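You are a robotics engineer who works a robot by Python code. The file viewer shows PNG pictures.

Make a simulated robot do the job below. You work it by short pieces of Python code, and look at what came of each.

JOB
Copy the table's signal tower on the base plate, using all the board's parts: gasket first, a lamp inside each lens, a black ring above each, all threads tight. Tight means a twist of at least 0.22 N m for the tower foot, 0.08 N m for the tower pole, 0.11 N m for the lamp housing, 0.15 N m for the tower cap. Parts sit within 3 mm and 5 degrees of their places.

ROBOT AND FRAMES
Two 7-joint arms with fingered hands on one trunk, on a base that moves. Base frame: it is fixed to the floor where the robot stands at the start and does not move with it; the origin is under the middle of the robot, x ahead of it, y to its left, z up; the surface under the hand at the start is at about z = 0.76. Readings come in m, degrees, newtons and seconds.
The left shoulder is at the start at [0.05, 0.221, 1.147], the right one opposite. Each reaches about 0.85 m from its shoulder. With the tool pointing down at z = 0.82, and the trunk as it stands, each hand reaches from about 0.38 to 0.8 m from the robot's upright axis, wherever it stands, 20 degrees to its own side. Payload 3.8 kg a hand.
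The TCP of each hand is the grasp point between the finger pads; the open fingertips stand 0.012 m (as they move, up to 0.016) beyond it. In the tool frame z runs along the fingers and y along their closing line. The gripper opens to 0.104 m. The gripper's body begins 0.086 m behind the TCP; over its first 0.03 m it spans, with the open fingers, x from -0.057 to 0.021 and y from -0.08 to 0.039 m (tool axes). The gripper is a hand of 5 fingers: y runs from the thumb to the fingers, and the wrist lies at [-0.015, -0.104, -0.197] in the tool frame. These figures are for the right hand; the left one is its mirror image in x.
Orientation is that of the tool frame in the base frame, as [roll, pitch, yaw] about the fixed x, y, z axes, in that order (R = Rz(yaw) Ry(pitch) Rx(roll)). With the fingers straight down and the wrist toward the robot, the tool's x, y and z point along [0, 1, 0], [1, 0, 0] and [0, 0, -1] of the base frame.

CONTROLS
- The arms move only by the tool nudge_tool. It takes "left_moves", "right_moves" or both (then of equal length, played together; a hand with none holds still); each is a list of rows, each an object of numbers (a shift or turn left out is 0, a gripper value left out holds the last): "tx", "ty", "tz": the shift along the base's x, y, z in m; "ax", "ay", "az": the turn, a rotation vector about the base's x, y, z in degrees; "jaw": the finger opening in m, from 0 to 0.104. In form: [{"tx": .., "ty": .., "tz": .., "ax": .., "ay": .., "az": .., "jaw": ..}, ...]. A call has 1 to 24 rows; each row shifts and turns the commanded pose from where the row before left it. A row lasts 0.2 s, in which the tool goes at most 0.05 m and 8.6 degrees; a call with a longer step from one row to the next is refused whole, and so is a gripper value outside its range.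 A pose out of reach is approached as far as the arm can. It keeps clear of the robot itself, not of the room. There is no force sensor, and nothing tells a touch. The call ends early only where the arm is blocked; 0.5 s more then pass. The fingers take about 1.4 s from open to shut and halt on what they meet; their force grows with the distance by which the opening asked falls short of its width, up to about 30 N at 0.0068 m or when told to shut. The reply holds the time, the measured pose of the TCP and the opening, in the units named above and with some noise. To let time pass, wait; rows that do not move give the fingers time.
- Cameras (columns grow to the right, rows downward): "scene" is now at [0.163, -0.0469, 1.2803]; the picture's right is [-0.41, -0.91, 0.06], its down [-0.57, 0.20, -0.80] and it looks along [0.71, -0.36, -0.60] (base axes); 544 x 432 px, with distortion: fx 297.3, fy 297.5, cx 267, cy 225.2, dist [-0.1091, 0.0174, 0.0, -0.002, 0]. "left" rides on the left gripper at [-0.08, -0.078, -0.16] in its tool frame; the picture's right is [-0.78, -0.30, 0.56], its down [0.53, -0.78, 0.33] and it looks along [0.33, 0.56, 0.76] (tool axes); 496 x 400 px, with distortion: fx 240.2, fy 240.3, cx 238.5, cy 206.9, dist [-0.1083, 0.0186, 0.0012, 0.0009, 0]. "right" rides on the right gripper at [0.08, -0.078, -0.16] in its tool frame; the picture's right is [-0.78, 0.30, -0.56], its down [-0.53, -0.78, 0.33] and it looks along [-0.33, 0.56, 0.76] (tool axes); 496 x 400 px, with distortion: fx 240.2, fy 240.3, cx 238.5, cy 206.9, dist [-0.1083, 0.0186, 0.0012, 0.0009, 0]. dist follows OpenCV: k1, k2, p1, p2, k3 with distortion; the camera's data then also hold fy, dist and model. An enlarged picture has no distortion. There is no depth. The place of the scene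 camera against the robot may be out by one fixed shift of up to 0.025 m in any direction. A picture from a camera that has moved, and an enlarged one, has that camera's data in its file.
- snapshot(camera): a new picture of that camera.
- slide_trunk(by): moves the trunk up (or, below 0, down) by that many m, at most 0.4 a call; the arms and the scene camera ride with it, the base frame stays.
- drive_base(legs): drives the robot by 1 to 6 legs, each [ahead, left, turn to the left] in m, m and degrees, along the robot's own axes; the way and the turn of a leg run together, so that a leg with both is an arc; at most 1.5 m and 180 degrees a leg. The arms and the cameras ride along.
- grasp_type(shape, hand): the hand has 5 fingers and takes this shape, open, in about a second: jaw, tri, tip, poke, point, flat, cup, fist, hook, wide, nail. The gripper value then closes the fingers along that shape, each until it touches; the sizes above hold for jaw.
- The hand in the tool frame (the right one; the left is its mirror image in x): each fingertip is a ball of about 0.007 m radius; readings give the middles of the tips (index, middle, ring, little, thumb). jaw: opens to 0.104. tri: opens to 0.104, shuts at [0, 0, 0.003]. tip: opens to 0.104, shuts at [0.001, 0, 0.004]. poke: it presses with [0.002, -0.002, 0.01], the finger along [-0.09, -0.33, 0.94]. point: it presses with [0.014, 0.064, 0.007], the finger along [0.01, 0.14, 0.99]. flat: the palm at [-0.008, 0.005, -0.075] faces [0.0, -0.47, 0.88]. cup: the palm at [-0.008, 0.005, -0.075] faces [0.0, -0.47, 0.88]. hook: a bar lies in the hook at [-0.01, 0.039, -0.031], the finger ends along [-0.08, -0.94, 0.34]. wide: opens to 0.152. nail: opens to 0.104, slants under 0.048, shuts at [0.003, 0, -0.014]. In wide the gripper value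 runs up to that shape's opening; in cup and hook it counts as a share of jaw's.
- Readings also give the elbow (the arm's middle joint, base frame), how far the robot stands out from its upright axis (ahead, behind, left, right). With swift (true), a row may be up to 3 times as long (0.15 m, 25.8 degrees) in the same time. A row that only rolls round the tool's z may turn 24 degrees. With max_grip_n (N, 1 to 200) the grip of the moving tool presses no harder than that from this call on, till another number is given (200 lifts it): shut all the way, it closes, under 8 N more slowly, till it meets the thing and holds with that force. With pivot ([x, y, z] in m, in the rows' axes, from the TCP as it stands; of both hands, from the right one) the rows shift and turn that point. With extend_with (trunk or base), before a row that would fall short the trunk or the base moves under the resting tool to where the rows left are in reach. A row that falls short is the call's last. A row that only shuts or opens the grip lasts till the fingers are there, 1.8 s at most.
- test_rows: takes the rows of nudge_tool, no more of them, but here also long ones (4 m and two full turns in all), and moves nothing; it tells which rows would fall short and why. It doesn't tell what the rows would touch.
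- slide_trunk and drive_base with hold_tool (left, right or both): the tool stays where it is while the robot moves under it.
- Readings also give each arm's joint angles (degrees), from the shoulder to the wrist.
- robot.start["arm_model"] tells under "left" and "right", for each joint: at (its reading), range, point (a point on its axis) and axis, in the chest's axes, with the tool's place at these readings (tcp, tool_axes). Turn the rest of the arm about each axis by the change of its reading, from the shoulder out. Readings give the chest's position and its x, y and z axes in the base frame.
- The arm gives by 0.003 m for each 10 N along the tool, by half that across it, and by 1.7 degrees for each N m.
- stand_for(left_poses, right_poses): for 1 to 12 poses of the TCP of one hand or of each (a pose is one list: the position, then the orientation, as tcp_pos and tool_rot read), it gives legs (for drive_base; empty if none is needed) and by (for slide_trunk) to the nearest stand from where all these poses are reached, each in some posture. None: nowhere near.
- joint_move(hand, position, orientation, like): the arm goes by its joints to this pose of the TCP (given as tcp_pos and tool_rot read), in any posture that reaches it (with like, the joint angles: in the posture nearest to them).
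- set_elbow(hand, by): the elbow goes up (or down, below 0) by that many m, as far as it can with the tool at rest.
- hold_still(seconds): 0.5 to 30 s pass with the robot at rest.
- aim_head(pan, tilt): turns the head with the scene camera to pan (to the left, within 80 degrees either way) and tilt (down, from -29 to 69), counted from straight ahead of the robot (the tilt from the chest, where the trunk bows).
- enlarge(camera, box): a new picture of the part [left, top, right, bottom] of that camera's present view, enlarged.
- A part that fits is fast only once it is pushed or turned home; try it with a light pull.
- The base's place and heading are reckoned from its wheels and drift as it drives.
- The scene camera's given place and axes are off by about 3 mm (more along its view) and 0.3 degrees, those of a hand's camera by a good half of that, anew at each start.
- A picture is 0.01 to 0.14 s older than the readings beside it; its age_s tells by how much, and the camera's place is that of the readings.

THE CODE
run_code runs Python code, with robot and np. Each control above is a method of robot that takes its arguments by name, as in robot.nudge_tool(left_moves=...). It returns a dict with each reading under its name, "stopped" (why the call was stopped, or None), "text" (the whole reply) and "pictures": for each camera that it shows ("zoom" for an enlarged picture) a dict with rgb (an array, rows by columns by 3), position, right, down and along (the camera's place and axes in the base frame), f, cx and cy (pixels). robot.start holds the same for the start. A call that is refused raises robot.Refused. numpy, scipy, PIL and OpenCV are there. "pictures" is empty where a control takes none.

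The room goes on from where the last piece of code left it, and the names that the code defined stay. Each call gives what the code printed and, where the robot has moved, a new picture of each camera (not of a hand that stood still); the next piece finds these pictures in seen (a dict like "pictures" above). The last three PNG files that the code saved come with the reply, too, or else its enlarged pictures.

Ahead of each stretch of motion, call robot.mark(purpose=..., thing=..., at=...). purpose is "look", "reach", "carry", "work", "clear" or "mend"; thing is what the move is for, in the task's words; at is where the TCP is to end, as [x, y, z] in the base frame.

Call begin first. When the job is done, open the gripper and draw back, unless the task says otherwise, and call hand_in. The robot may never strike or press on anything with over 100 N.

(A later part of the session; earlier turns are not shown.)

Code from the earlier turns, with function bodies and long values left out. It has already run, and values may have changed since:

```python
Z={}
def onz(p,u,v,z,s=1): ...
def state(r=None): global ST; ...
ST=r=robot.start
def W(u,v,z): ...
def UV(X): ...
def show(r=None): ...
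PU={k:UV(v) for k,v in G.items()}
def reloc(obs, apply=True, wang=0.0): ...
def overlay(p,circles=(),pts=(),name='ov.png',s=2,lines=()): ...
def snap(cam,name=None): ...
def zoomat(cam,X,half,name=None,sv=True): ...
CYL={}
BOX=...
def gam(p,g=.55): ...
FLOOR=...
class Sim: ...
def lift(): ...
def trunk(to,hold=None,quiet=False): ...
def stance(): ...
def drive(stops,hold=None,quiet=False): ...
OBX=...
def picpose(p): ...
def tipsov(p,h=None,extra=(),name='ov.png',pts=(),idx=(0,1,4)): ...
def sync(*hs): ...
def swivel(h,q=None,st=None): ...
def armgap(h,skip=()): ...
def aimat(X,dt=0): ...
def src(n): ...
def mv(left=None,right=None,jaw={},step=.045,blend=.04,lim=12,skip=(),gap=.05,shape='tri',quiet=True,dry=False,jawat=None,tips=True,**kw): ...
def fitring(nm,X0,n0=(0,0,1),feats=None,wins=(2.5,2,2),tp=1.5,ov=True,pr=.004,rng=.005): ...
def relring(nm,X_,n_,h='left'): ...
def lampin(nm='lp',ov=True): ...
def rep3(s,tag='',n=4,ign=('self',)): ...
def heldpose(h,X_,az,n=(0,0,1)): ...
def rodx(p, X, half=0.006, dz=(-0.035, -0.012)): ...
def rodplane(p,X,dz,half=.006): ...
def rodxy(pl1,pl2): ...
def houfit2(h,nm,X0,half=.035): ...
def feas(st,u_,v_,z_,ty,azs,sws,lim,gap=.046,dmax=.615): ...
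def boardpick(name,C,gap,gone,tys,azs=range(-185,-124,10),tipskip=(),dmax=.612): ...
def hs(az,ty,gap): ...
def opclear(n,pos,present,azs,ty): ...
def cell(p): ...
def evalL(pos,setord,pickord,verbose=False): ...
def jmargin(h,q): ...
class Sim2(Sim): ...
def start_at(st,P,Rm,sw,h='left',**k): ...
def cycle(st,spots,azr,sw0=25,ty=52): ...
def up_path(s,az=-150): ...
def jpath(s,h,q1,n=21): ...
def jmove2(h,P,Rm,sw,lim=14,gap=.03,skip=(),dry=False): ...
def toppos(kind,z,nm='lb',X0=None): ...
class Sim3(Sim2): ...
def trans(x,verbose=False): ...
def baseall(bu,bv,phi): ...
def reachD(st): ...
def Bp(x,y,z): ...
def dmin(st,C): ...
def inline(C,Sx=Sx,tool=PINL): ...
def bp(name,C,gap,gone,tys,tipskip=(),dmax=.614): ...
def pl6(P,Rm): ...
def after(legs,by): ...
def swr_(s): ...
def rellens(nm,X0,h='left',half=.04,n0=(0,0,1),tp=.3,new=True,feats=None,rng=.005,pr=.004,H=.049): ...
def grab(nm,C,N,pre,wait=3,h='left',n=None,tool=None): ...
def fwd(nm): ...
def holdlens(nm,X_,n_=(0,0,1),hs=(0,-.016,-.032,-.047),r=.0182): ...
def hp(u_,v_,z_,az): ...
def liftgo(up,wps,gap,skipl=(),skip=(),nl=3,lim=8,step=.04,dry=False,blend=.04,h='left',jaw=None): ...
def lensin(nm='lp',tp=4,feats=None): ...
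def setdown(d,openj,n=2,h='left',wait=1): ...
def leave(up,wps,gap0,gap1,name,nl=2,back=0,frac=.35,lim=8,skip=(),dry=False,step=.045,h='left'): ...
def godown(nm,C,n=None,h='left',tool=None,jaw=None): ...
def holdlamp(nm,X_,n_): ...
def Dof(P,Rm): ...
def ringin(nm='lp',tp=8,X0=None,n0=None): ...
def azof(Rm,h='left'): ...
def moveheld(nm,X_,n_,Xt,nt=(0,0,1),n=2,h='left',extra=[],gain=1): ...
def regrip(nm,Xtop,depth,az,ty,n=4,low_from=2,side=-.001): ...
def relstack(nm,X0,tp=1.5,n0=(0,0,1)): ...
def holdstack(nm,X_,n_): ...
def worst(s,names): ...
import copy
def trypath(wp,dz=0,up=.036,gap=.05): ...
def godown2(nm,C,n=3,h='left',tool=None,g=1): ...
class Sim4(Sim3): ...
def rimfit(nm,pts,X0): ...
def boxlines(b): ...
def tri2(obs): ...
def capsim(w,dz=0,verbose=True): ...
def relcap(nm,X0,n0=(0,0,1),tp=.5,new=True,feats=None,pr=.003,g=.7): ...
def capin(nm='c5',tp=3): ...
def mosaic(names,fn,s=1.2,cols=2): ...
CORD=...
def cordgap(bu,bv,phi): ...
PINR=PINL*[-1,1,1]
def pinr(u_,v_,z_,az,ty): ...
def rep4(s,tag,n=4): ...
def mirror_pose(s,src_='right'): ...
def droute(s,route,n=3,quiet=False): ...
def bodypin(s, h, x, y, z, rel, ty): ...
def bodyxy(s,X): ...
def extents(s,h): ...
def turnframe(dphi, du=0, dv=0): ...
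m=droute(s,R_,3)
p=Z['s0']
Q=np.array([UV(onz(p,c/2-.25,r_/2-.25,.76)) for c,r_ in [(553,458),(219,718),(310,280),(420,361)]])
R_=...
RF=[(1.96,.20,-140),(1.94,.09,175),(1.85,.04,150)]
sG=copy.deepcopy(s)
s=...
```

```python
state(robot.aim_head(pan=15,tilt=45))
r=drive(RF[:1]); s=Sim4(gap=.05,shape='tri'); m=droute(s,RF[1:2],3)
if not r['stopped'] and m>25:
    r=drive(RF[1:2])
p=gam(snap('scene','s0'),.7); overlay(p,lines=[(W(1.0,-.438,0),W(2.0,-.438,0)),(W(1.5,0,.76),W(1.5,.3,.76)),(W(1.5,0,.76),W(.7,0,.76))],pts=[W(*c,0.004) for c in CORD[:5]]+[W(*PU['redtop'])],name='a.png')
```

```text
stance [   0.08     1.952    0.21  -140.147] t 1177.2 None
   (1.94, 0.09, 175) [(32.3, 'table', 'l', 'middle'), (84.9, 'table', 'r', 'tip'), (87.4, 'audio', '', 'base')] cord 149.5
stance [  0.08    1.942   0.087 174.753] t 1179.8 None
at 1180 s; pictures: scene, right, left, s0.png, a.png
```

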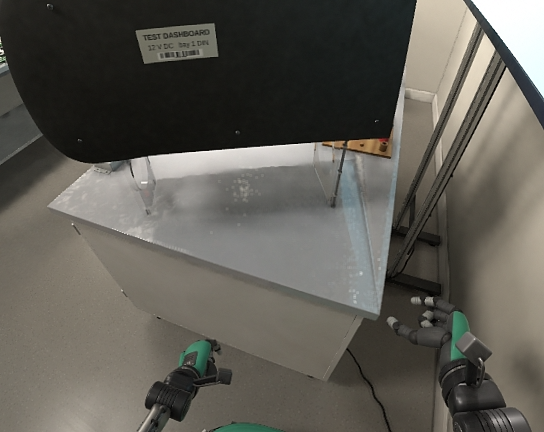

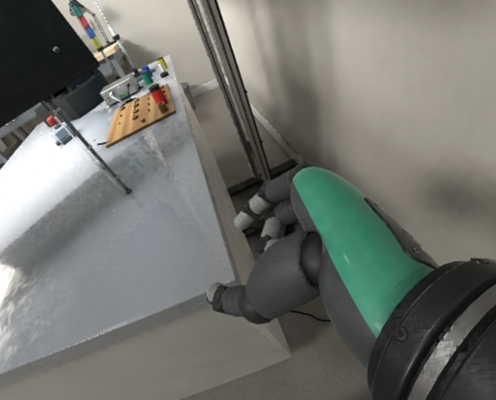

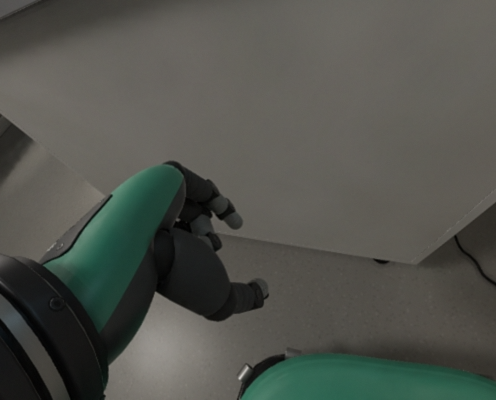

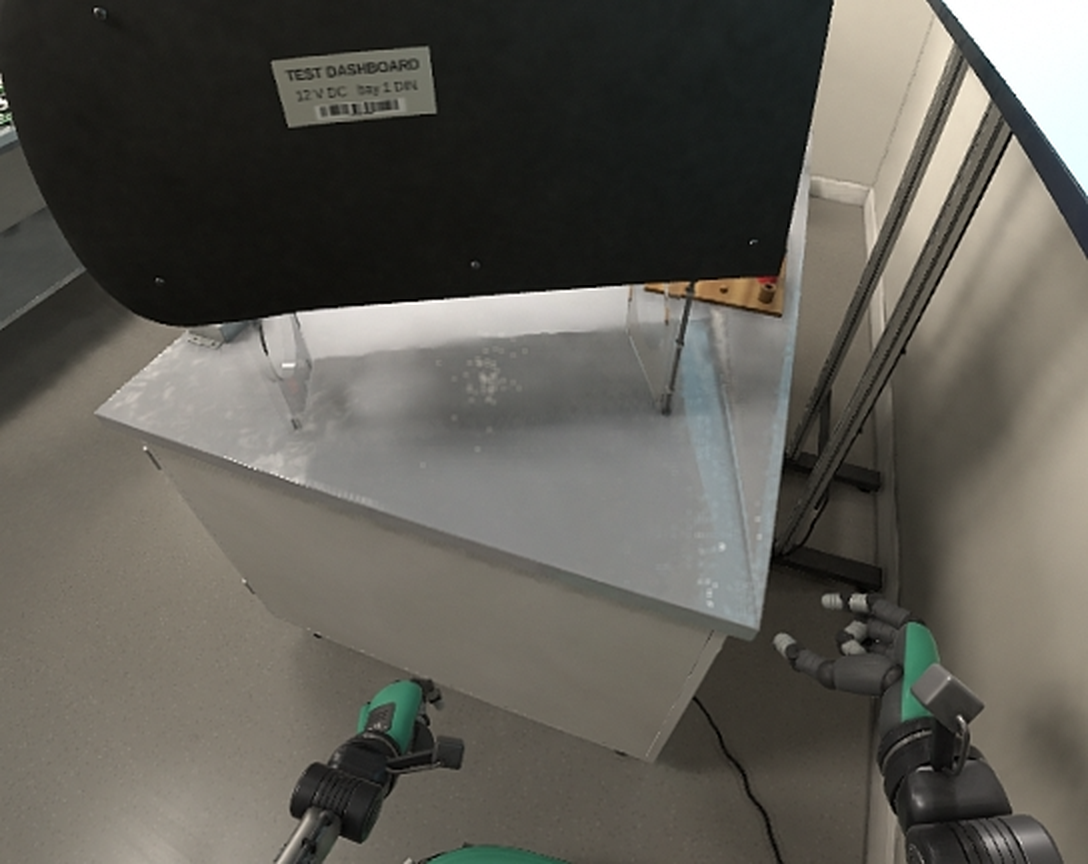

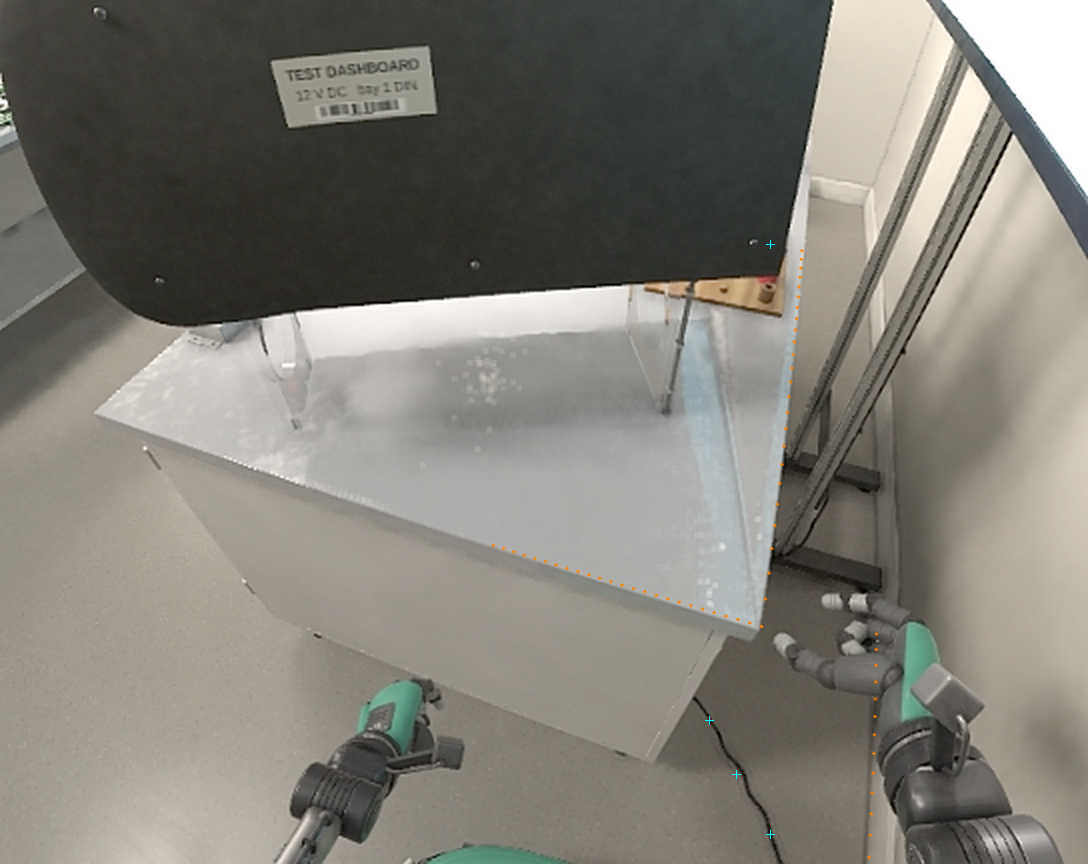

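```python
PU['fcorner']=np.array([1.5,0,.76])
reloc([('s0',759,629,'fcorner'),('s0',95,412,'tc3'),('s0',783,314,(.945,.0325,.7725))])
s=Sim4(gap=.05,shape='tri'); m=droute(s,RF[2:],3)
if m>40: r=drive(RF[2:]); aimat(W(1.1,0,.8)); show()
```

```text
base uv [1.9423 0.0872] -> [1.9381 0.08  ] dang -0.82 res mm [1.4 1.3 1.7]
   (1.85, 0.04, 150) [(75.8, 'table', 'r', 'little'), (77.7, 'cab', '', 'base'), (93.7, 'wall', 'r', 'elbow')] cord 104.1
stance [  0.08    1.848   0.04  150.233] t 1181.5 None
pan -33 tilt 39
left uvz [1.6872 0.3622 0.5735] rot [-179.4, 20.1, -64.6] gap 0.0461 q [-24.7, -0.2, 0.9, 85.0, -4.7, -15.9, 38.0] elbow [2.0307 0.1875 0.9605]
right uvz [1.4342 0.1104 0.8553] rot [179.8, -54.7, -133.3] gap 0.0481 q [-32.1, 12.5, -7.9, 127.8, -7.9, -28.9, 81.9] elbow [ 1.8113 -0.261   0.9801]
t 1183.0 base uv [1.8484 0.0397] hd 177.3 chest [2.0521, -0.8019, 1.2331] pitch 3.5 trunk [-0.305, 0.151] out [0.432, 0.391, 0.333, 0.35] stopped None
at 1183 s; pictures: scene, right, left
```

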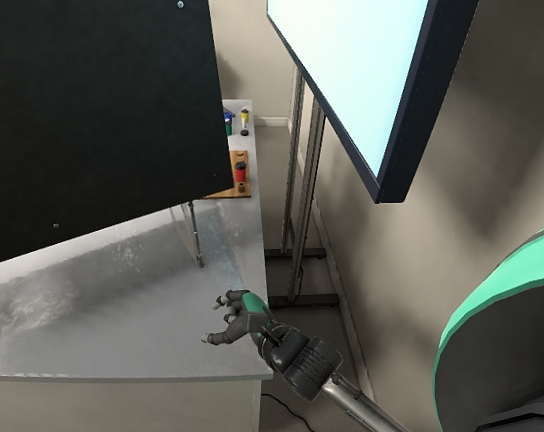

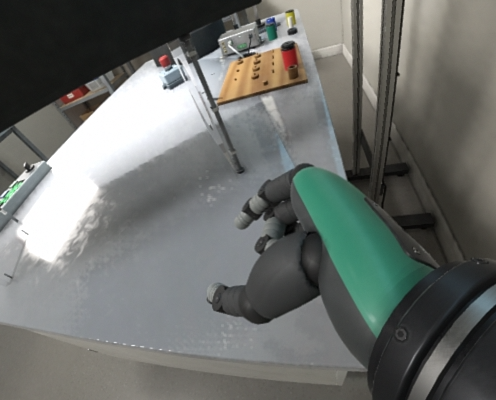

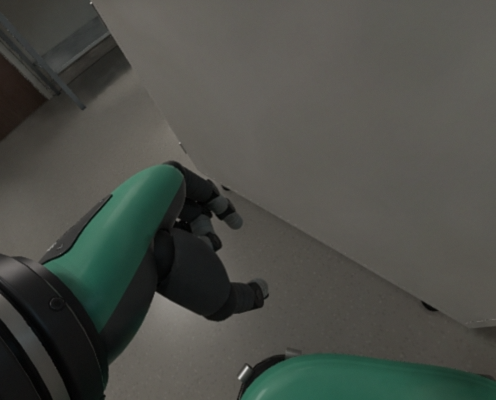

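```python
state(robot.grasp_type(shape='tri',hand='right')); print(ST['right_finger_gap'],ST['right_fingertips']); sync('right')
mv(right=[pinr(1.28,-.02,.87,-30,55),pinr(1.08,-.03,.88,-20,55)],gap=.08,shape='tri',jaw={'right':.052},lim=30)
s=Sim4(gap=.052,shape='tri')
for lf in (-.08,-.224): s.trunk('t',lf,hold=('right',)); rep4(s,'t%.2f'%lf,3)
```

```text
0.0958 [[0.0081, 0.0542, 0.0032], [-0.0091, 0.0551, 0.0045], [-0.0246, -0.0063, -0.0558], [-0.036, -0.0085, -0.0613], [-0.0001, -0.0583, 0.0028]]
rows 11 clear [(74.8, 'wall', 'r', 'elbow'), (77.5, 'table', 'r', 'little'), (80.5, 'dash', 'r', 'cam')] err 0.0000 
   right [ 1.0825 -0.0322  0.8791] q [15.3, 23.9, 6.5, 80.5, 4.5, -34.5, 86.5] swivel (25.3, 0.177) [(98.7, 'screen', 'upper'), (124.6, 'dash', 'wr')]
t-0.08 err 0.0001 [(77.1, 'cab', '', 'base'), (79.1, 'dash', 'r', 'cam'), (83.1, 'screen', 'r', 'shoulder')] self {'l': 2.0, 'r': 122.2} sw 4.0 31.0 L [1.69 0.36 0.41] [-24.   1.  -0.  93.  -9. -14.  44.] R [ 1.08 -0.03  0.88]
t-0.22 err 0.0000 [(72.2, 'table', 'r', 'shoulder'), (77.1, 'cab', '', 'base'), (79.1, 'dash', 'r', 'cam')] self {'l': 2.0, 'r': 176.4} sw 14.2 34.1 L [1.69 0.36 0.27] [-24.   1.  -0. 107. -12. -12.  47.] R [ 1.08 -0.03  0.88]
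at 1188 s; pictures: scene, right
```

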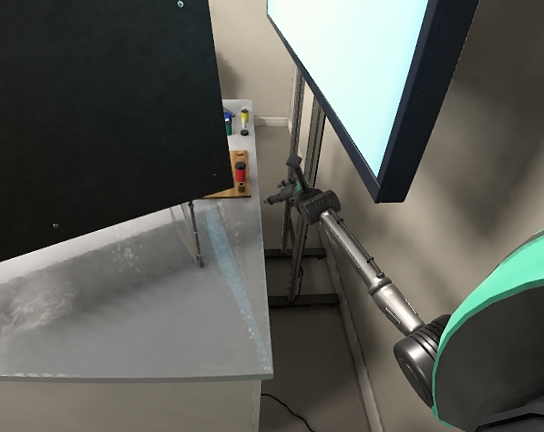

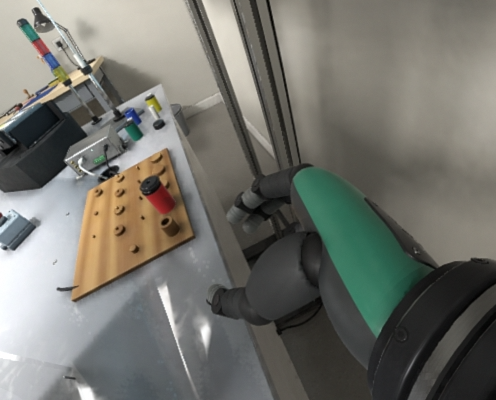

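```python
r=trunk(-.08,hold='right',quiet=True); print(r['stopped'],swivel('right'),armgap('right'),swivel('left'),armgap('left'))
if not r['stopped'] and abs(swivel('right')[0])<50:
    r=trunk(-.222,hold='right',quiet=True); print(r['stopped'],swivel('right'),armgap('right'),swivel('left'),armgap('left'))
aimat(W(.9,.05,.8))
zoomat('right',W(.8487,.068,.825),.05,'r1',sv=False); Xr,nr=fitring('r1',W(.8487,.068,.8352),rng=.015,pr=.008,tp=1)
```

```text
None (31.8, 0.235) [(93.4, 'screen', 'shoulder'), (122.1, 'wall', 'elbow')] (-2.4, 0.204) [(258.0, 'table', 'wr'), (267.1, 'audio', 'elbow')]
None (34.8, 0.255) [(74.6, 'table', 'shoulder'), (118.6, 'wall', 'elbow')] (8.5, 0.229) [(245.3, 'table', 'shoulder'), (277.1, 'audio', 'elbow')]
pan -37 tilt -6
axisfit [0.85   0.0588 0.8334] tilt(u,v) deg [-0.3 -0.1] n 123 mad px 0.19
at 1195 s; pictures: scene, left, ov.png
```

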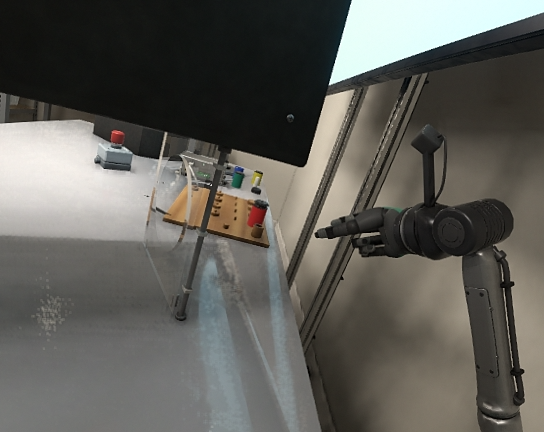

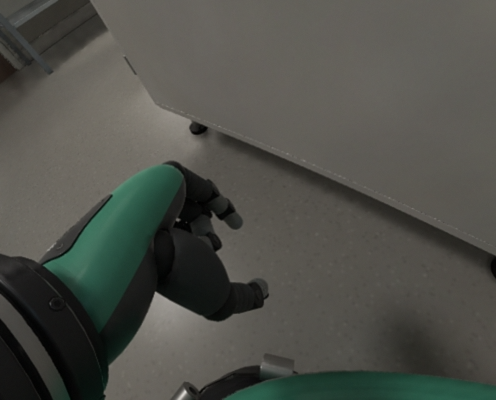

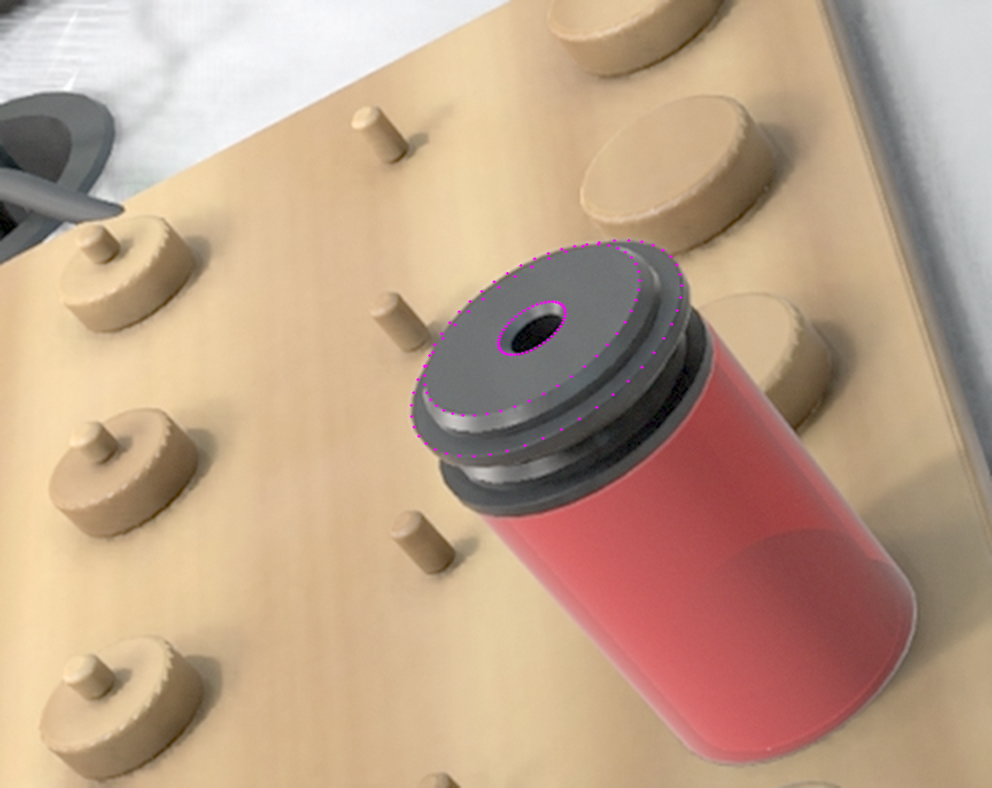

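```python
for k,v in CYL.items(): print(k,np.round(v,4) if not isinstance(v,dict) else v)
print(BOX.keys() if hasattr(BOX,'keys') else BOX)
print(Xr, UV(Xr) if np.ndim(Xr) and len(Xr)==3 else '')
print(stance(), lift())
show()
print(ST.keys())
```

```text
red [0.8487 0.068  0.0183 0.772  0.823 ]
gped [0.6815 0.23   0.009  0.772  0.7825]
polesock [0.9146 0.0611 0.012  0.772  0.803 ]
model [0.059  0.3245 0.021  0.76   1.185 ]
postA [ 0.52  -0.165  0.035  0.     1.5  ]
postB [ 0.89  -0.19   0.035  0.     1.5  ]
estop [0.6538 0.4896 0.056  0.76   0.815 ]
newfoot [0.2354 0.186  0.012  0.776  0.809 ]
newfl [0.2354 0.186  0.027  0.776  0.787 ]
fped [0.754 0.23  0.004 0.772 0.78 ]
peg [0.915  0.1311 0.0065 0.772  0.784 ]
pole [0.2346 0.1897 0.007  0.8    0.966 ]
rod [0.2346 0.1897 0.003  0.97   1.192 ]
housing [0.2346 0.1897 0.0185 0.952  0.976 ]
stick [1.289 0.888 0.01  0.79  0.853]
estopb [0.6538 0.4896 0.02   0.76   0.86  ]
stub1 [0.911 0.291 0.005 0.77  0.782]
stub2 [0.918 0.272 0.005 0.77  0.782]
stub3 [0.924 0.254 0.004 0.77  0.78 ]
ped1 [0.6715 0.169  0.0115 0.772  0.782 ]
rpeg1 [0.6715 0.169  0.003  0.772  0.787 ]
lpeg1 [0.6705 0.1205 0.003  0.772  0.7855]
boss1 [0.6695 0.0695 0.016  0.772  0.7845]
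ped2 [0.7315 0.169  0.0115 0.772  0.782 ]
rpeg2 [0.7315 0.169  0.003  0.772  0.787 ]
lpeg2 [0.7309 0.1195 0.003  0.772  0.7855]
boss2 [0.7295 0.0695 0.016  0.772  0.7845]
ped3 [0.7915 0.169  0.0115 0.772  0.782 ]
rpeg3 [0.7915 0.169  0.003  0.772  0.787 ]
lpeg3 [0.7905 0.1203 0.003  0.772  0.786 ]
boss3 [0.7895 0.0695 0.016  0.772  0.7845]
ped4 [0.8515 0.169  0.0115 0.772  0.782 ]
rpeg4 [0.8515 0.169  0.003  0.772  0.787 ]
lpeg4 [0.8505 0.1203 0.003  0.772  0.786 ]
boss4 [0.8495 0.0695 0.016  0.772  0.786 ]
bpeg [0.8275 0.2281 0.003  0.772  0.778 ]
gpeg [0.6815 0.23   0.0045 0.772  0.787 ]
cpeg [0.8967 0.2285 0.004  0.772  0.779 ]
st1 [0.8487 0.0708 0.0185 0.822  0.8275]
st2 [0.8496 0.0693 0.0185 0.8275 0.836 ]
plate [0.2354 0.186  0.072  0.76   0.775 ]
plate0 [0.2486 0.1357 0.035  0.76   0.775 ]
platec0 [0.2556 0.1086 0.017  0.76   0.775 ]
plate1 [0.2857 0.1995 0.035  0.76   0.775 ]
platec1 [0.3127 0.2068 0.017  0.76   0.775 ]
plate2 [0.2223 0.2363 0.035  0.76   0.775 ]
platec2 [0.2152 0.2634 0.017  0.76   0.775 ]
plate3 [0.1852 0.1725 0.035  0.76   0.775 ]
platec3 [0.1582 0.1653 0.017  0.76   0.775 ]
tl1 [0.2346 0.1897 0.0085 0.975  1.021 ]
blue [0.3408 0.1265 0.0185 0.76   0.811 ]
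lampc [0.4016 0.1262 0.0087 0.76   0.807 ]
green [0.4619 0.1243 0.0185 0.76   0.816 ]
lampa [0.2496 0.0483 0.0087 0.76   0.807 ]
yellow [0.3224 0.0465 0.0185 0.76   0.8175]
lampb [0.3908 0.0495 0.0087 0.76   0.807 ]
cable0 [0.535 0.278 0.008 0.76  0.82 ]
cable1 [0.548 0.277 0.007 0.76  0.819]
cable2 [0.558 0.274 0.004 0.76  0.816]
cable3 [0.568 0.266 0.003 0.76  0.815]
cable4 [0.576 0.254 0.003 0.76  0.815]
cable5 [0.582 0.239 0.003 0.76  0.815]
cable6 [0.583 0.222 0.003 0.76  0.815]
cable7 [0.538 0.205 0.008 0.76  0.82 ]
cable8 [0.553 0.203 0.006 0.76  0.818]
cable9 [0.57  0.198 0.003 0.76  0.815]
cable10 [0.584 0.192 0.003 0.76  0.815]
cable11 [0.593 0.186 0.003 0.76  0.815]
cap [0.4643 0.0494 0.0185 0.7605 0.776 ]
capd [0.4643 0.0494 0.013  0.7605 0.7795]
capt [0.4643 0.0494 0.007  0.7605 0.782 ]
dict_keys(['table', 'board', 'box', 'screen', 'wall', 'turn', 'bench', 'benchtop', 'audio', 'side', 'vise', 'audio2', 'panel', 'audiop'])
[ 1.1846 -0.2827  0.8334] [0.85   0.0588 0.8334]
(-0.222, np.float64(1.8484472692886267), np.float64(0.03965220267929916), np.float64(150.23285351362648)) -0.222
left uvz [1.6859 0.3624 0.2721] rot [-179.2, 20.1, -64.5] gap 0.0461 q [-23.4, -4.3, 3.6, 106.2, 10.3, -11.6, 20.0] elbow [2.0095 0.1825 0.6766]
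right uvz [ 1.0829 -0.0333  0.8806] rot [179.9, -54.9, -160.6] gap 0.0524 q [51.3, 50.7, 21.5, 121.7, 34.2, -89.8, 89.6] elbow [ 1.4175 -0.2348  0.7185]
t 1195.2 base uv [1.8484 0.0397] hd 177.3 chest [1.921, -0.7959, 0.8946] pitch 30.4 trunk [-0.003, 0.453] out [0.662, 0.391, 0.333, 0.527] stopped None
dict_keys(['stopped', 'text', 'time', 'left_tcp_pos', 'left_tool_rot', 'left_finger_gap', 'left_shape', 'left_fingertips', 'left_joint angles', 'left_elbow', 'right_tcp_pos', 'right_tool_rot', 'right_finger_gap', 'right_shape', 'right_fingertips', 'right_joint angles', 'right_elbow', 'trunk travel left (down, up)', 'robot x, y, heading', 'stands out', 'chest position', 'chest axes', 'head pan, tilt', 'pictures'])
at 1195 s; pictures: none, as the robot has not moved
```

```python
p=snap('scene','sc'); p=snap('right','rc'); 
zoomat('right',Xr-np.array([0,0,.02]),.06,'rz')
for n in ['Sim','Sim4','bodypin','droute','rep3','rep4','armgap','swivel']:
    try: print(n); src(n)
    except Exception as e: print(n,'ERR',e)
```

```text
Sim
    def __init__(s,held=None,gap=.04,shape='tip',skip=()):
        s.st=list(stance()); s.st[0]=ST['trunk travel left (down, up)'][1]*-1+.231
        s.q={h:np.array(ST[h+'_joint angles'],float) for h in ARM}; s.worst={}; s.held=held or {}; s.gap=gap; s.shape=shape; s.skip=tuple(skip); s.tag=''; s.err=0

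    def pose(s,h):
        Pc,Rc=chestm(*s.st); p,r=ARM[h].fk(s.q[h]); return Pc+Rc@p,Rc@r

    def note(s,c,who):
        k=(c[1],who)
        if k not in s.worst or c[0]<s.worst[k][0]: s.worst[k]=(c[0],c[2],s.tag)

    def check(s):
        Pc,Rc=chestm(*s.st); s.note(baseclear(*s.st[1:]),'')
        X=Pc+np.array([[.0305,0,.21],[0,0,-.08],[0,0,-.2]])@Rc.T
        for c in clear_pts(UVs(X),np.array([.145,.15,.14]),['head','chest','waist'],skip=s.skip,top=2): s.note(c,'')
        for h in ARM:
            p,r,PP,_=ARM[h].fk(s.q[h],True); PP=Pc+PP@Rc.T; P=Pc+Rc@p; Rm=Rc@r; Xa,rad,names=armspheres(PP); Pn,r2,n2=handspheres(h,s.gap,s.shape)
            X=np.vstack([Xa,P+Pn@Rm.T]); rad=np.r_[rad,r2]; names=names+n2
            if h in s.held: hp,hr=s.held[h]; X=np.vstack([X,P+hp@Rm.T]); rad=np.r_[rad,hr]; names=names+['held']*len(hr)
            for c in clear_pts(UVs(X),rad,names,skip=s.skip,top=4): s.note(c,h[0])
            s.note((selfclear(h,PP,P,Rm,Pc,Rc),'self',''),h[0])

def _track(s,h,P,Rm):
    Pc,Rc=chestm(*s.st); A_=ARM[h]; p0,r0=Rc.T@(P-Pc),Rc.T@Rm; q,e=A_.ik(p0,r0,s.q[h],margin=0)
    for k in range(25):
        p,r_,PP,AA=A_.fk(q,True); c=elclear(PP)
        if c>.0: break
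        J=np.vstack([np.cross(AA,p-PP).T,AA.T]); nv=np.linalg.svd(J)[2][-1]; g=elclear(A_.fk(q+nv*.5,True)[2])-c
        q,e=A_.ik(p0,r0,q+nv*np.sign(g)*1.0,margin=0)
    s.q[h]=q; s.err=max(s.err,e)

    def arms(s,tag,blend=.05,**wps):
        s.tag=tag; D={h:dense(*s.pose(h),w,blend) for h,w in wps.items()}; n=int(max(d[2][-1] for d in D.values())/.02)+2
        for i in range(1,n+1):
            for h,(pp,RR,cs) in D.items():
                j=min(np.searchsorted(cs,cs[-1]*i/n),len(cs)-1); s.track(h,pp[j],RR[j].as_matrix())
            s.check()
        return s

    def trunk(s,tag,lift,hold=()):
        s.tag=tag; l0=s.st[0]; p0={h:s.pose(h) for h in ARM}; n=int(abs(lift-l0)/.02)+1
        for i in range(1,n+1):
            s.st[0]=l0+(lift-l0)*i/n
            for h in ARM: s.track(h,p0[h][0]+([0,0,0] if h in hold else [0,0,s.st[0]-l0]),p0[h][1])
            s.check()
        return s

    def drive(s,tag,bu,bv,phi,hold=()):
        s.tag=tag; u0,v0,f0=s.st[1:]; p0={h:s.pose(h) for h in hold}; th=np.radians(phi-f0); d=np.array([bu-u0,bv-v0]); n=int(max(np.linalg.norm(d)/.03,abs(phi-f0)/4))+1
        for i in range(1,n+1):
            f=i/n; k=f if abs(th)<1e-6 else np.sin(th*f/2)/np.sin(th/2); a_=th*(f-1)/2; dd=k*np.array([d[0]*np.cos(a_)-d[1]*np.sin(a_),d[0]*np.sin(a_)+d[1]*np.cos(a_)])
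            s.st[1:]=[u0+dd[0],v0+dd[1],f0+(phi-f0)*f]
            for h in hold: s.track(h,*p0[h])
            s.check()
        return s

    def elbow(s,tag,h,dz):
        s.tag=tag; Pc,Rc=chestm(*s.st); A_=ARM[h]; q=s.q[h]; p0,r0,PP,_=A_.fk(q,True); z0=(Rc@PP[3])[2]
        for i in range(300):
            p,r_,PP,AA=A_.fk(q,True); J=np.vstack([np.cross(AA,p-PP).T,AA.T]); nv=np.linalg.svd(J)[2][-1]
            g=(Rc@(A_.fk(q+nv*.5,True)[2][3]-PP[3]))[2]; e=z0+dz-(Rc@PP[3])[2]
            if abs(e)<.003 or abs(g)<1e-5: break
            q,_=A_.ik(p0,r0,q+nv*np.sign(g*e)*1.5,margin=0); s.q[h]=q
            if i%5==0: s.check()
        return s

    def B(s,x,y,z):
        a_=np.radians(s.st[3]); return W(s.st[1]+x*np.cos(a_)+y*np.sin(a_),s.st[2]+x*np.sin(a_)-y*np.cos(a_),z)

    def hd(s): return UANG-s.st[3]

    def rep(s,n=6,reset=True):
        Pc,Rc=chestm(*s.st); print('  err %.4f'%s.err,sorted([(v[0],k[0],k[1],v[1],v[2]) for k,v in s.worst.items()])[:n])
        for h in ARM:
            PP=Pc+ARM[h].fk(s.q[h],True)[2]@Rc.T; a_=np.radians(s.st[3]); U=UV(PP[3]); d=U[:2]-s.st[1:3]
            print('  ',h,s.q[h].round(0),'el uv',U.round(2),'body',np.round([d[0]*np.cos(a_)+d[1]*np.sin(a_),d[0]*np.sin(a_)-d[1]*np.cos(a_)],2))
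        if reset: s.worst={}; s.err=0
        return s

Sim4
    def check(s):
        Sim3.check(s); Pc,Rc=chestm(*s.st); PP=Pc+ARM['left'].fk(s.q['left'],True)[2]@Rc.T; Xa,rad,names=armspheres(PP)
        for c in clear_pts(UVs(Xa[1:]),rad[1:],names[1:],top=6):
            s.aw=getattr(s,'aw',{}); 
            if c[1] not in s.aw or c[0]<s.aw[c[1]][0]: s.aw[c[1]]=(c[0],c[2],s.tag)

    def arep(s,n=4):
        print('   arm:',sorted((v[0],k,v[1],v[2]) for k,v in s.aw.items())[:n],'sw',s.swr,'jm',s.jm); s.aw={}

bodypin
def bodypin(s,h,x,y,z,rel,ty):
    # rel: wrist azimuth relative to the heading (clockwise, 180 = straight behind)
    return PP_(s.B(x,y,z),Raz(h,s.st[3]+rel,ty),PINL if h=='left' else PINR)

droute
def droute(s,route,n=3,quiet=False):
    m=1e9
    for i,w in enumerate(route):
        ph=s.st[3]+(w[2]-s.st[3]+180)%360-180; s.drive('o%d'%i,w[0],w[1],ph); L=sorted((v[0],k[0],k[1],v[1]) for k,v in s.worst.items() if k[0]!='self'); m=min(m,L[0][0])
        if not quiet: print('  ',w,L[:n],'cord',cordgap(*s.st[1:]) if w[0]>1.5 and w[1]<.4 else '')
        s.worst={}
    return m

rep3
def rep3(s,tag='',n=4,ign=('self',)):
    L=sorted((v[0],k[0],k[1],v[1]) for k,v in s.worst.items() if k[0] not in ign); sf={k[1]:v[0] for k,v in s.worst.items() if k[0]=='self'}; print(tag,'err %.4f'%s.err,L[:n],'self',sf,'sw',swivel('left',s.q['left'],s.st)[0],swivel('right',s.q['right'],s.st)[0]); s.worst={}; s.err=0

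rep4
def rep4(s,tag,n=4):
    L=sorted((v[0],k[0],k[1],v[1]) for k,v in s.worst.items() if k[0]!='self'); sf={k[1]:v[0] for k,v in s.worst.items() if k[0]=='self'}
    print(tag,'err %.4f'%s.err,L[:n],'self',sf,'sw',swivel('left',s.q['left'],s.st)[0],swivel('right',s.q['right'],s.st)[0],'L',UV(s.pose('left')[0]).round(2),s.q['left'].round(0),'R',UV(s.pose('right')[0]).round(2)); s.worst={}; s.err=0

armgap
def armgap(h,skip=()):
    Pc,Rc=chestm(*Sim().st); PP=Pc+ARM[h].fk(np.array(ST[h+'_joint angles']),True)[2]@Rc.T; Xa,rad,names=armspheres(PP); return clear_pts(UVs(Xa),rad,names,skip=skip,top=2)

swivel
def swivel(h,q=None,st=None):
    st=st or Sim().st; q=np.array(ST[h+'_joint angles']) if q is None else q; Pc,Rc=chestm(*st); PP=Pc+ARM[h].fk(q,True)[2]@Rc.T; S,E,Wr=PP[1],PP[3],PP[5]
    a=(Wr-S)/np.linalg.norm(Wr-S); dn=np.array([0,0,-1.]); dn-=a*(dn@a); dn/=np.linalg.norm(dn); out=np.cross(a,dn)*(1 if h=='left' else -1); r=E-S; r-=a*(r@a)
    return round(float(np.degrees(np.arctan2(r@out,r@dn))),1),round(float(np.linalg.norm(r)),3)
at 1195 s; pictures: sc.png, rc.png, rz.png
```

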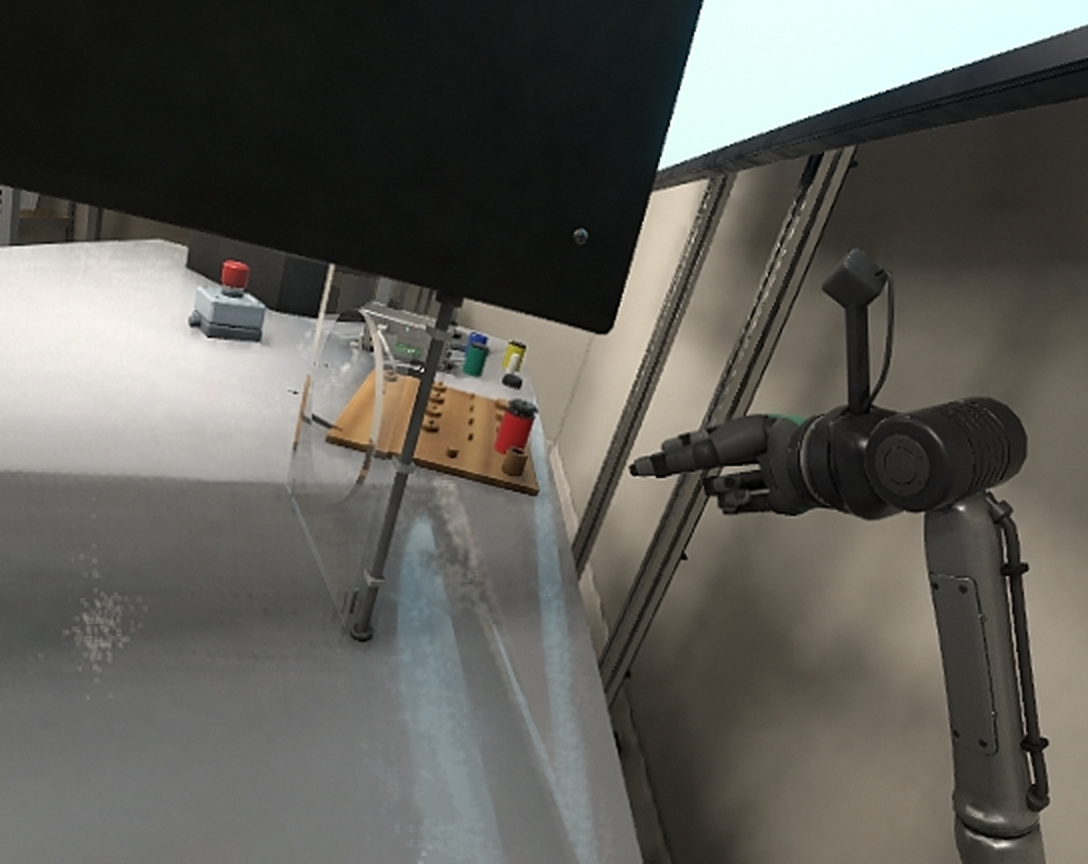

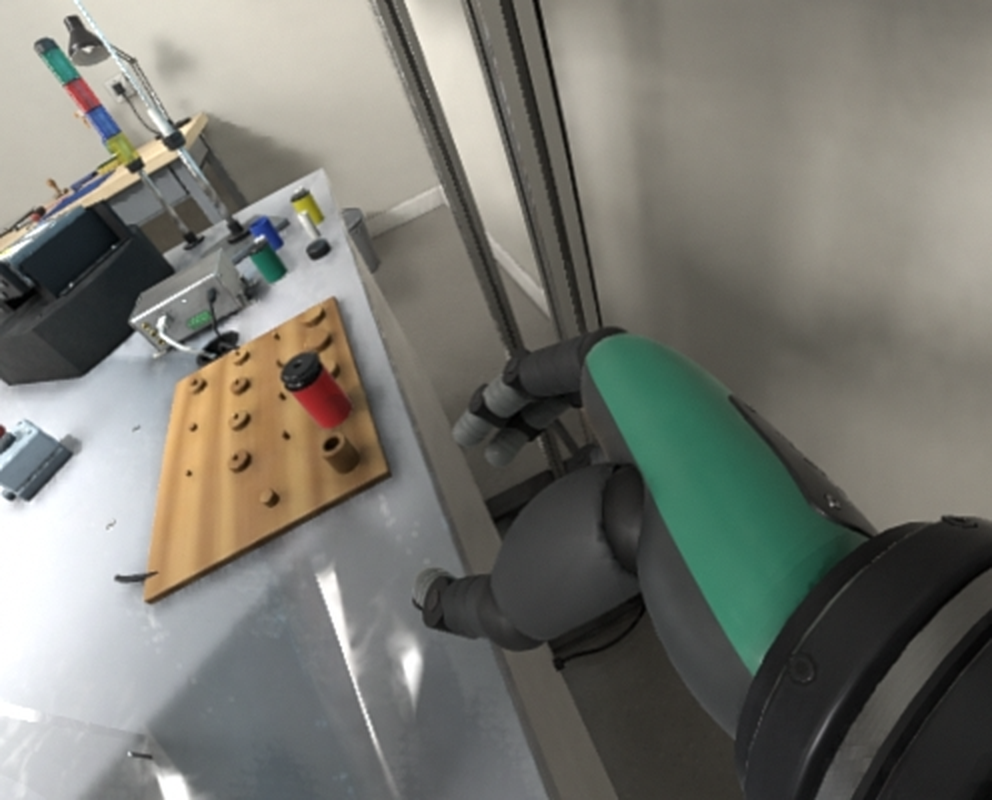

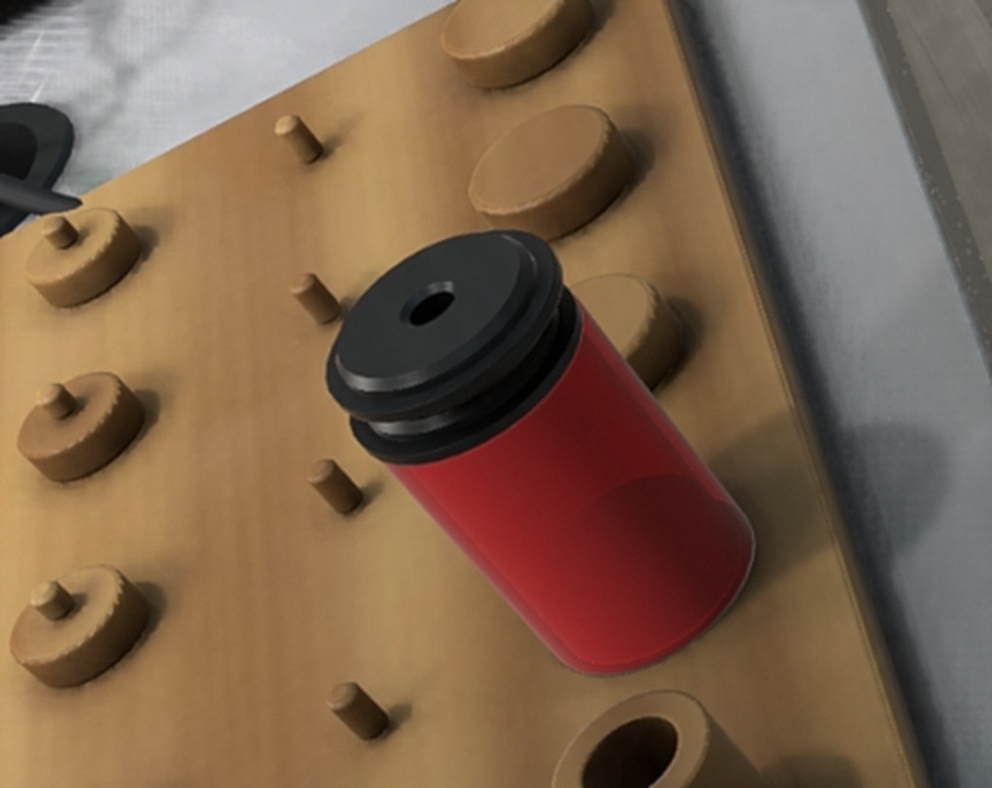

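```python
U=UV(Xr); print(U)
SH=np.array([0.0004,-0.0095])
for k in ['red','polesock','st1','st2','boss4','boss3','lpeg4','lpeg3','peg']:
    c=list(CYL[k]); c[0]+=SH[0]; c[1]+=SH[1]; CYL[k]=tuple(c)
ru,rv=U[0]-0.0005,U[1]+0.0012
robot.mark(purpose='reach',thing='red lens',at=[float(x) for x in W(ru,rv,.805)])
r=mv(right=[pinr(.93,.04,.877,-16,55),pinr(ru,rv,.860,-15,55)],gap=.052,shape='tri',lim=6,step=.04)
zoomat('right',Xr-np.array([0,0,.012]),.05,'r2',sv=False)
X2,n2=fitring('r2',Xr,ov=False); print(UV(X2),n2); relring('r2',X2,n2,h='right')
tipsov(gam('r2'),extra=[(X2,.01454,n2),(X2-n2*.003,.01836,n2),(X2,.00452,n2),(X2-n2*.0624,.0182,n2)],idx=(0,1,4))
```

```text
[0.85   0.0588 0.8334]
rows 8 clear [(16.3, 'st2', 'r', 'tip'), (23.1, 'st1', 'r', 'tip'), (25.8, 'red', 'r', 'tip')] err 0.0000 
   right [0.8489 0.0593 0.8577] q [100.0, 32.6, -16.5, 54.3, 13.3, -60.7, 84.8] swivel (27.0, 0.115) [(33.2, 'table', 'elbow'), (66.4, 'hood', 'wr')]
axisfit [0.8497 0.0603 0.8343] tilt(u,v) deg [-0.5  0. ] n 123 mad px 0.14
[0.8497 0.0603 0.8343] [-0.0073  0.0043  1.    ]
centre in tool [-23.4  -0.5  15.5] axis [ 0.823  0.003 -0.568] | nominal pinch: up 26.1 side -3.5 along -1.0 | tips up [33.2 26.1] side [-8.7 -3.5] gap 0.0524 t 1197.3
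at 1197 s; pictures: scene, right, ov.png
```

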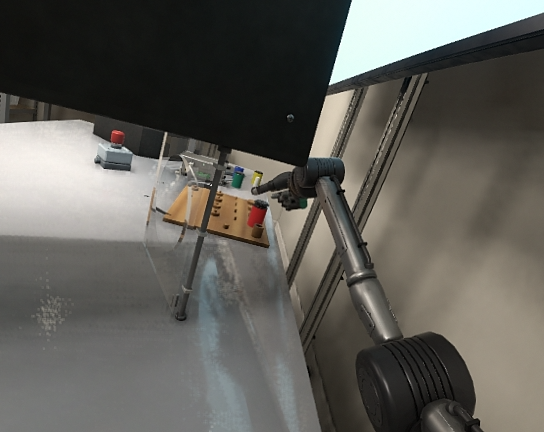

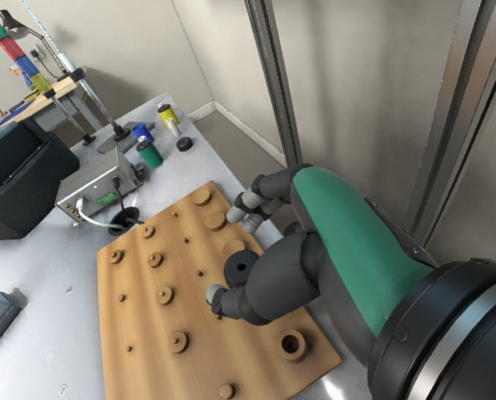

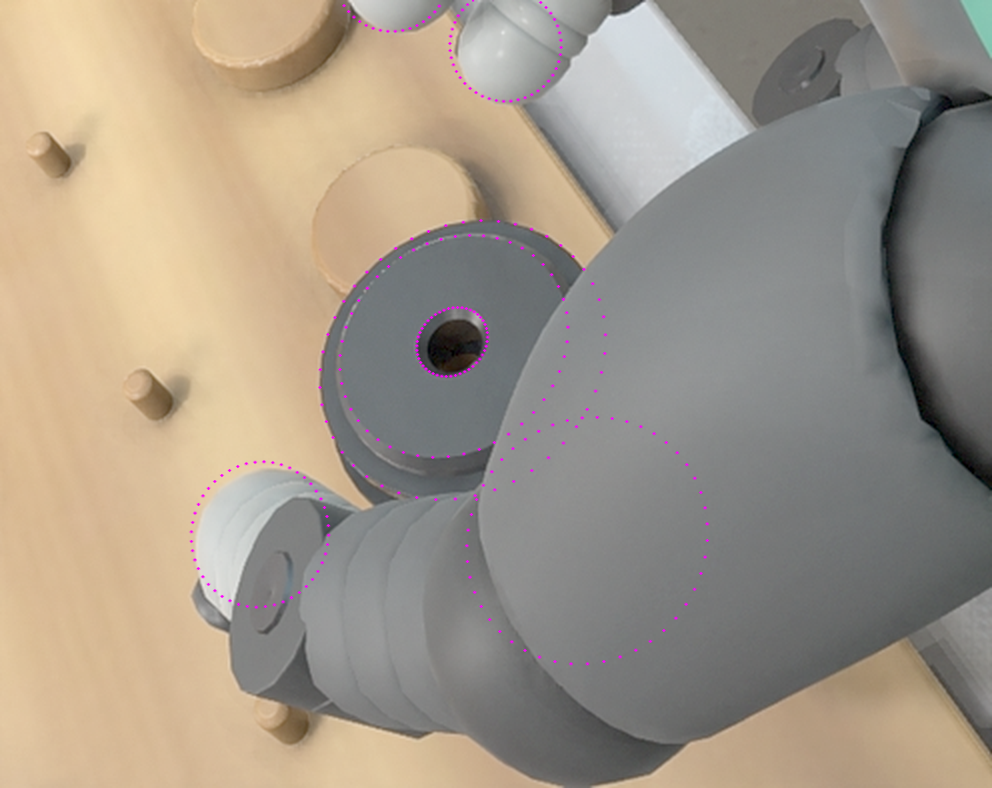

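```python
print(np.array(ST['right_fingertips']))
for k in ['screen','table']: print(k,BOX[k])
print({k:v for k,v in OBX.items()} if hasattr(OBX,'items') else OBX)
U=UV(X2); LA=W(U[0]-.0007,U[1]+.0013,U[2]-.0134)
P_,R_=picpose('r2'); T=np.array(ST['right_fingertips']); Nn=R_.T@np.array([0,0,1.]); ex=np.cross([0,1,0],Nn); ex/=np.linalg.norm(ex)
print('tips rel PINR up',((T-PINR)@Nn*1000).round(1),'side',((T-PINR)@ex*1000).round(1))
for dz in (0,.015,.03):
    s=Sim(held={},gap=.052,shape='tri',skip=('red','st1','st2','boss4'))
    if dz: s.elbow('el','right',dz)
    s.arms('dn',right=[pinr(*UV(LA)[:2],.806,-15,55)]); rep3(s,'dz %.3f'%dz,6); print(s.q['right'].round(0))
```

```text
[[ 0.0088  0.0329  0.0038]
 [-0.0092  0.0334  0.0037]
 [-0.0252 -0.0076 -0.0552]
 [-0.036  -0.0085 -0.0613]
 [ 0.0001 -0.0335  0.0035]]
screen ((-0.14, 1.515), (-0.2, -0.075), (1.165, 2))
table ((0, 1.505), (0, 0.944), (0, 0.76))
{'dash': (array([1.19, 0.07]), (-0.16, 0.018), (-0.003, 0.72), (0.975, 1.45)), 'acrL': (array([1.228, 0.155]), (-0.195, 0.005), (-0.008, 0.012), (0.76, 1.0)), 'acrR': (array([1.44 , 0.615]), (-0.195, 0.005), (-0.012, 0.012), (0.76, 1.0)), 'hood': (array([1.19, 0.07]), (-0.245, -0.155), (-0.02, 0.72), (0.973, 1.45))}
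tips rel PINR up [ 6.9 -7.8 13.   7.7  0.2] side [-5.3  5.1 62.5 73.7 -0.1]
dz 0.000 err 0.0002 [(14.4, 'polesock', 'r', 'thumb'), (18.4, 'board', 'r', 'tip'), (26.0, 'boss3', 'r', 'tip'), (29.9, 'lpeg4', 'r', 'tip'), (32.0, 'table', 'r', 'elbow'), (77.1, 'cab', '', 'base')] self {'l': -24.9, 'r': 202.1} sw 8.4 29.3
[ 93.  34. -16.  58.  13. -57.  87.]
dz 0.015 err 0.0002 [(14.4, 'polesock', 'r', 'thumb'), (18.3, 'board', 'r', 'tip'), (26.0, 'boss3', 'r', 'tip'), (29.9, 'lpeg4', 'r', 'tip'), (35.4, 'table', 'r', 'elbow'), (62.7, 'hood', 'r', 'cam')] self {'l': -24.9, 'r': 200.6} sw 8.4 41.6
[ 96.  40. -28.  58.  21. -56.  94.]
dz 0.030 err 0.0002 [(14.4, 'polesock', 'r', 'thumb'), (18.3, 'board', 'r', 'tip'), (26.0, 'boss3', 'r', 'tip'), (29.9, 'lpeg4', 'r', 'tip'), (35.4, 'table', 'r', 'elbow'), (62.7, 'hood', 'r', 'cam')] self {'l': -24.9, 'r': 200.6} sw 8.4 53.1
[100.  44. -41.  58.  27. -54. 100.]
at 1197 s; pictures: none, as the robot has not moved
```

```python
C=LA-np.array([0,0,.015])
r=godown2('r2',C,n=4,h='right',tool=PINR)
zoomat('right',X2-np.array([0,0,.015]),.05,'r3',sv=False)
X3,n3=fitring('r3',X2,ov=False); print(UV(X3),n3); relring('r3',X3,n3,h='right')
LA3=X3+(LA-X2)
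tipsov(gam('r3'),extra=[(X3,.01454,n3),(X3-n3*.003,.01836,n3),(X3,.00452,n3),(LA3,.0182,n3),(LA3-n3*.049,.0182,n3)],idx=(0,1,4))
```

```text
shift [  2.    1.  -50.4]
1198.5 None [(35.4, 'table', 'elbow'), (85.1, 'hood', 'wr')]
axisfit [0.8485 0.0588 0.8351] tilt(u,v) deg [-0.2 -0. ] n 141 mad px 0.13
[0.8485 0.0588 0.8351] [-0.0029  0.002   1.    ]
centre in tool [17.  -0.8 -9.6] axis [ 0.823  0.001 -0.568] | nominal pinch: up -21.4 side -1.1 along -0.7 | tips up [-14.3 -21.4] side [-6.4 -1.2] gap 0.0524 t 1198.5
at 1199 s; pictures: scene, right, ov.png
```

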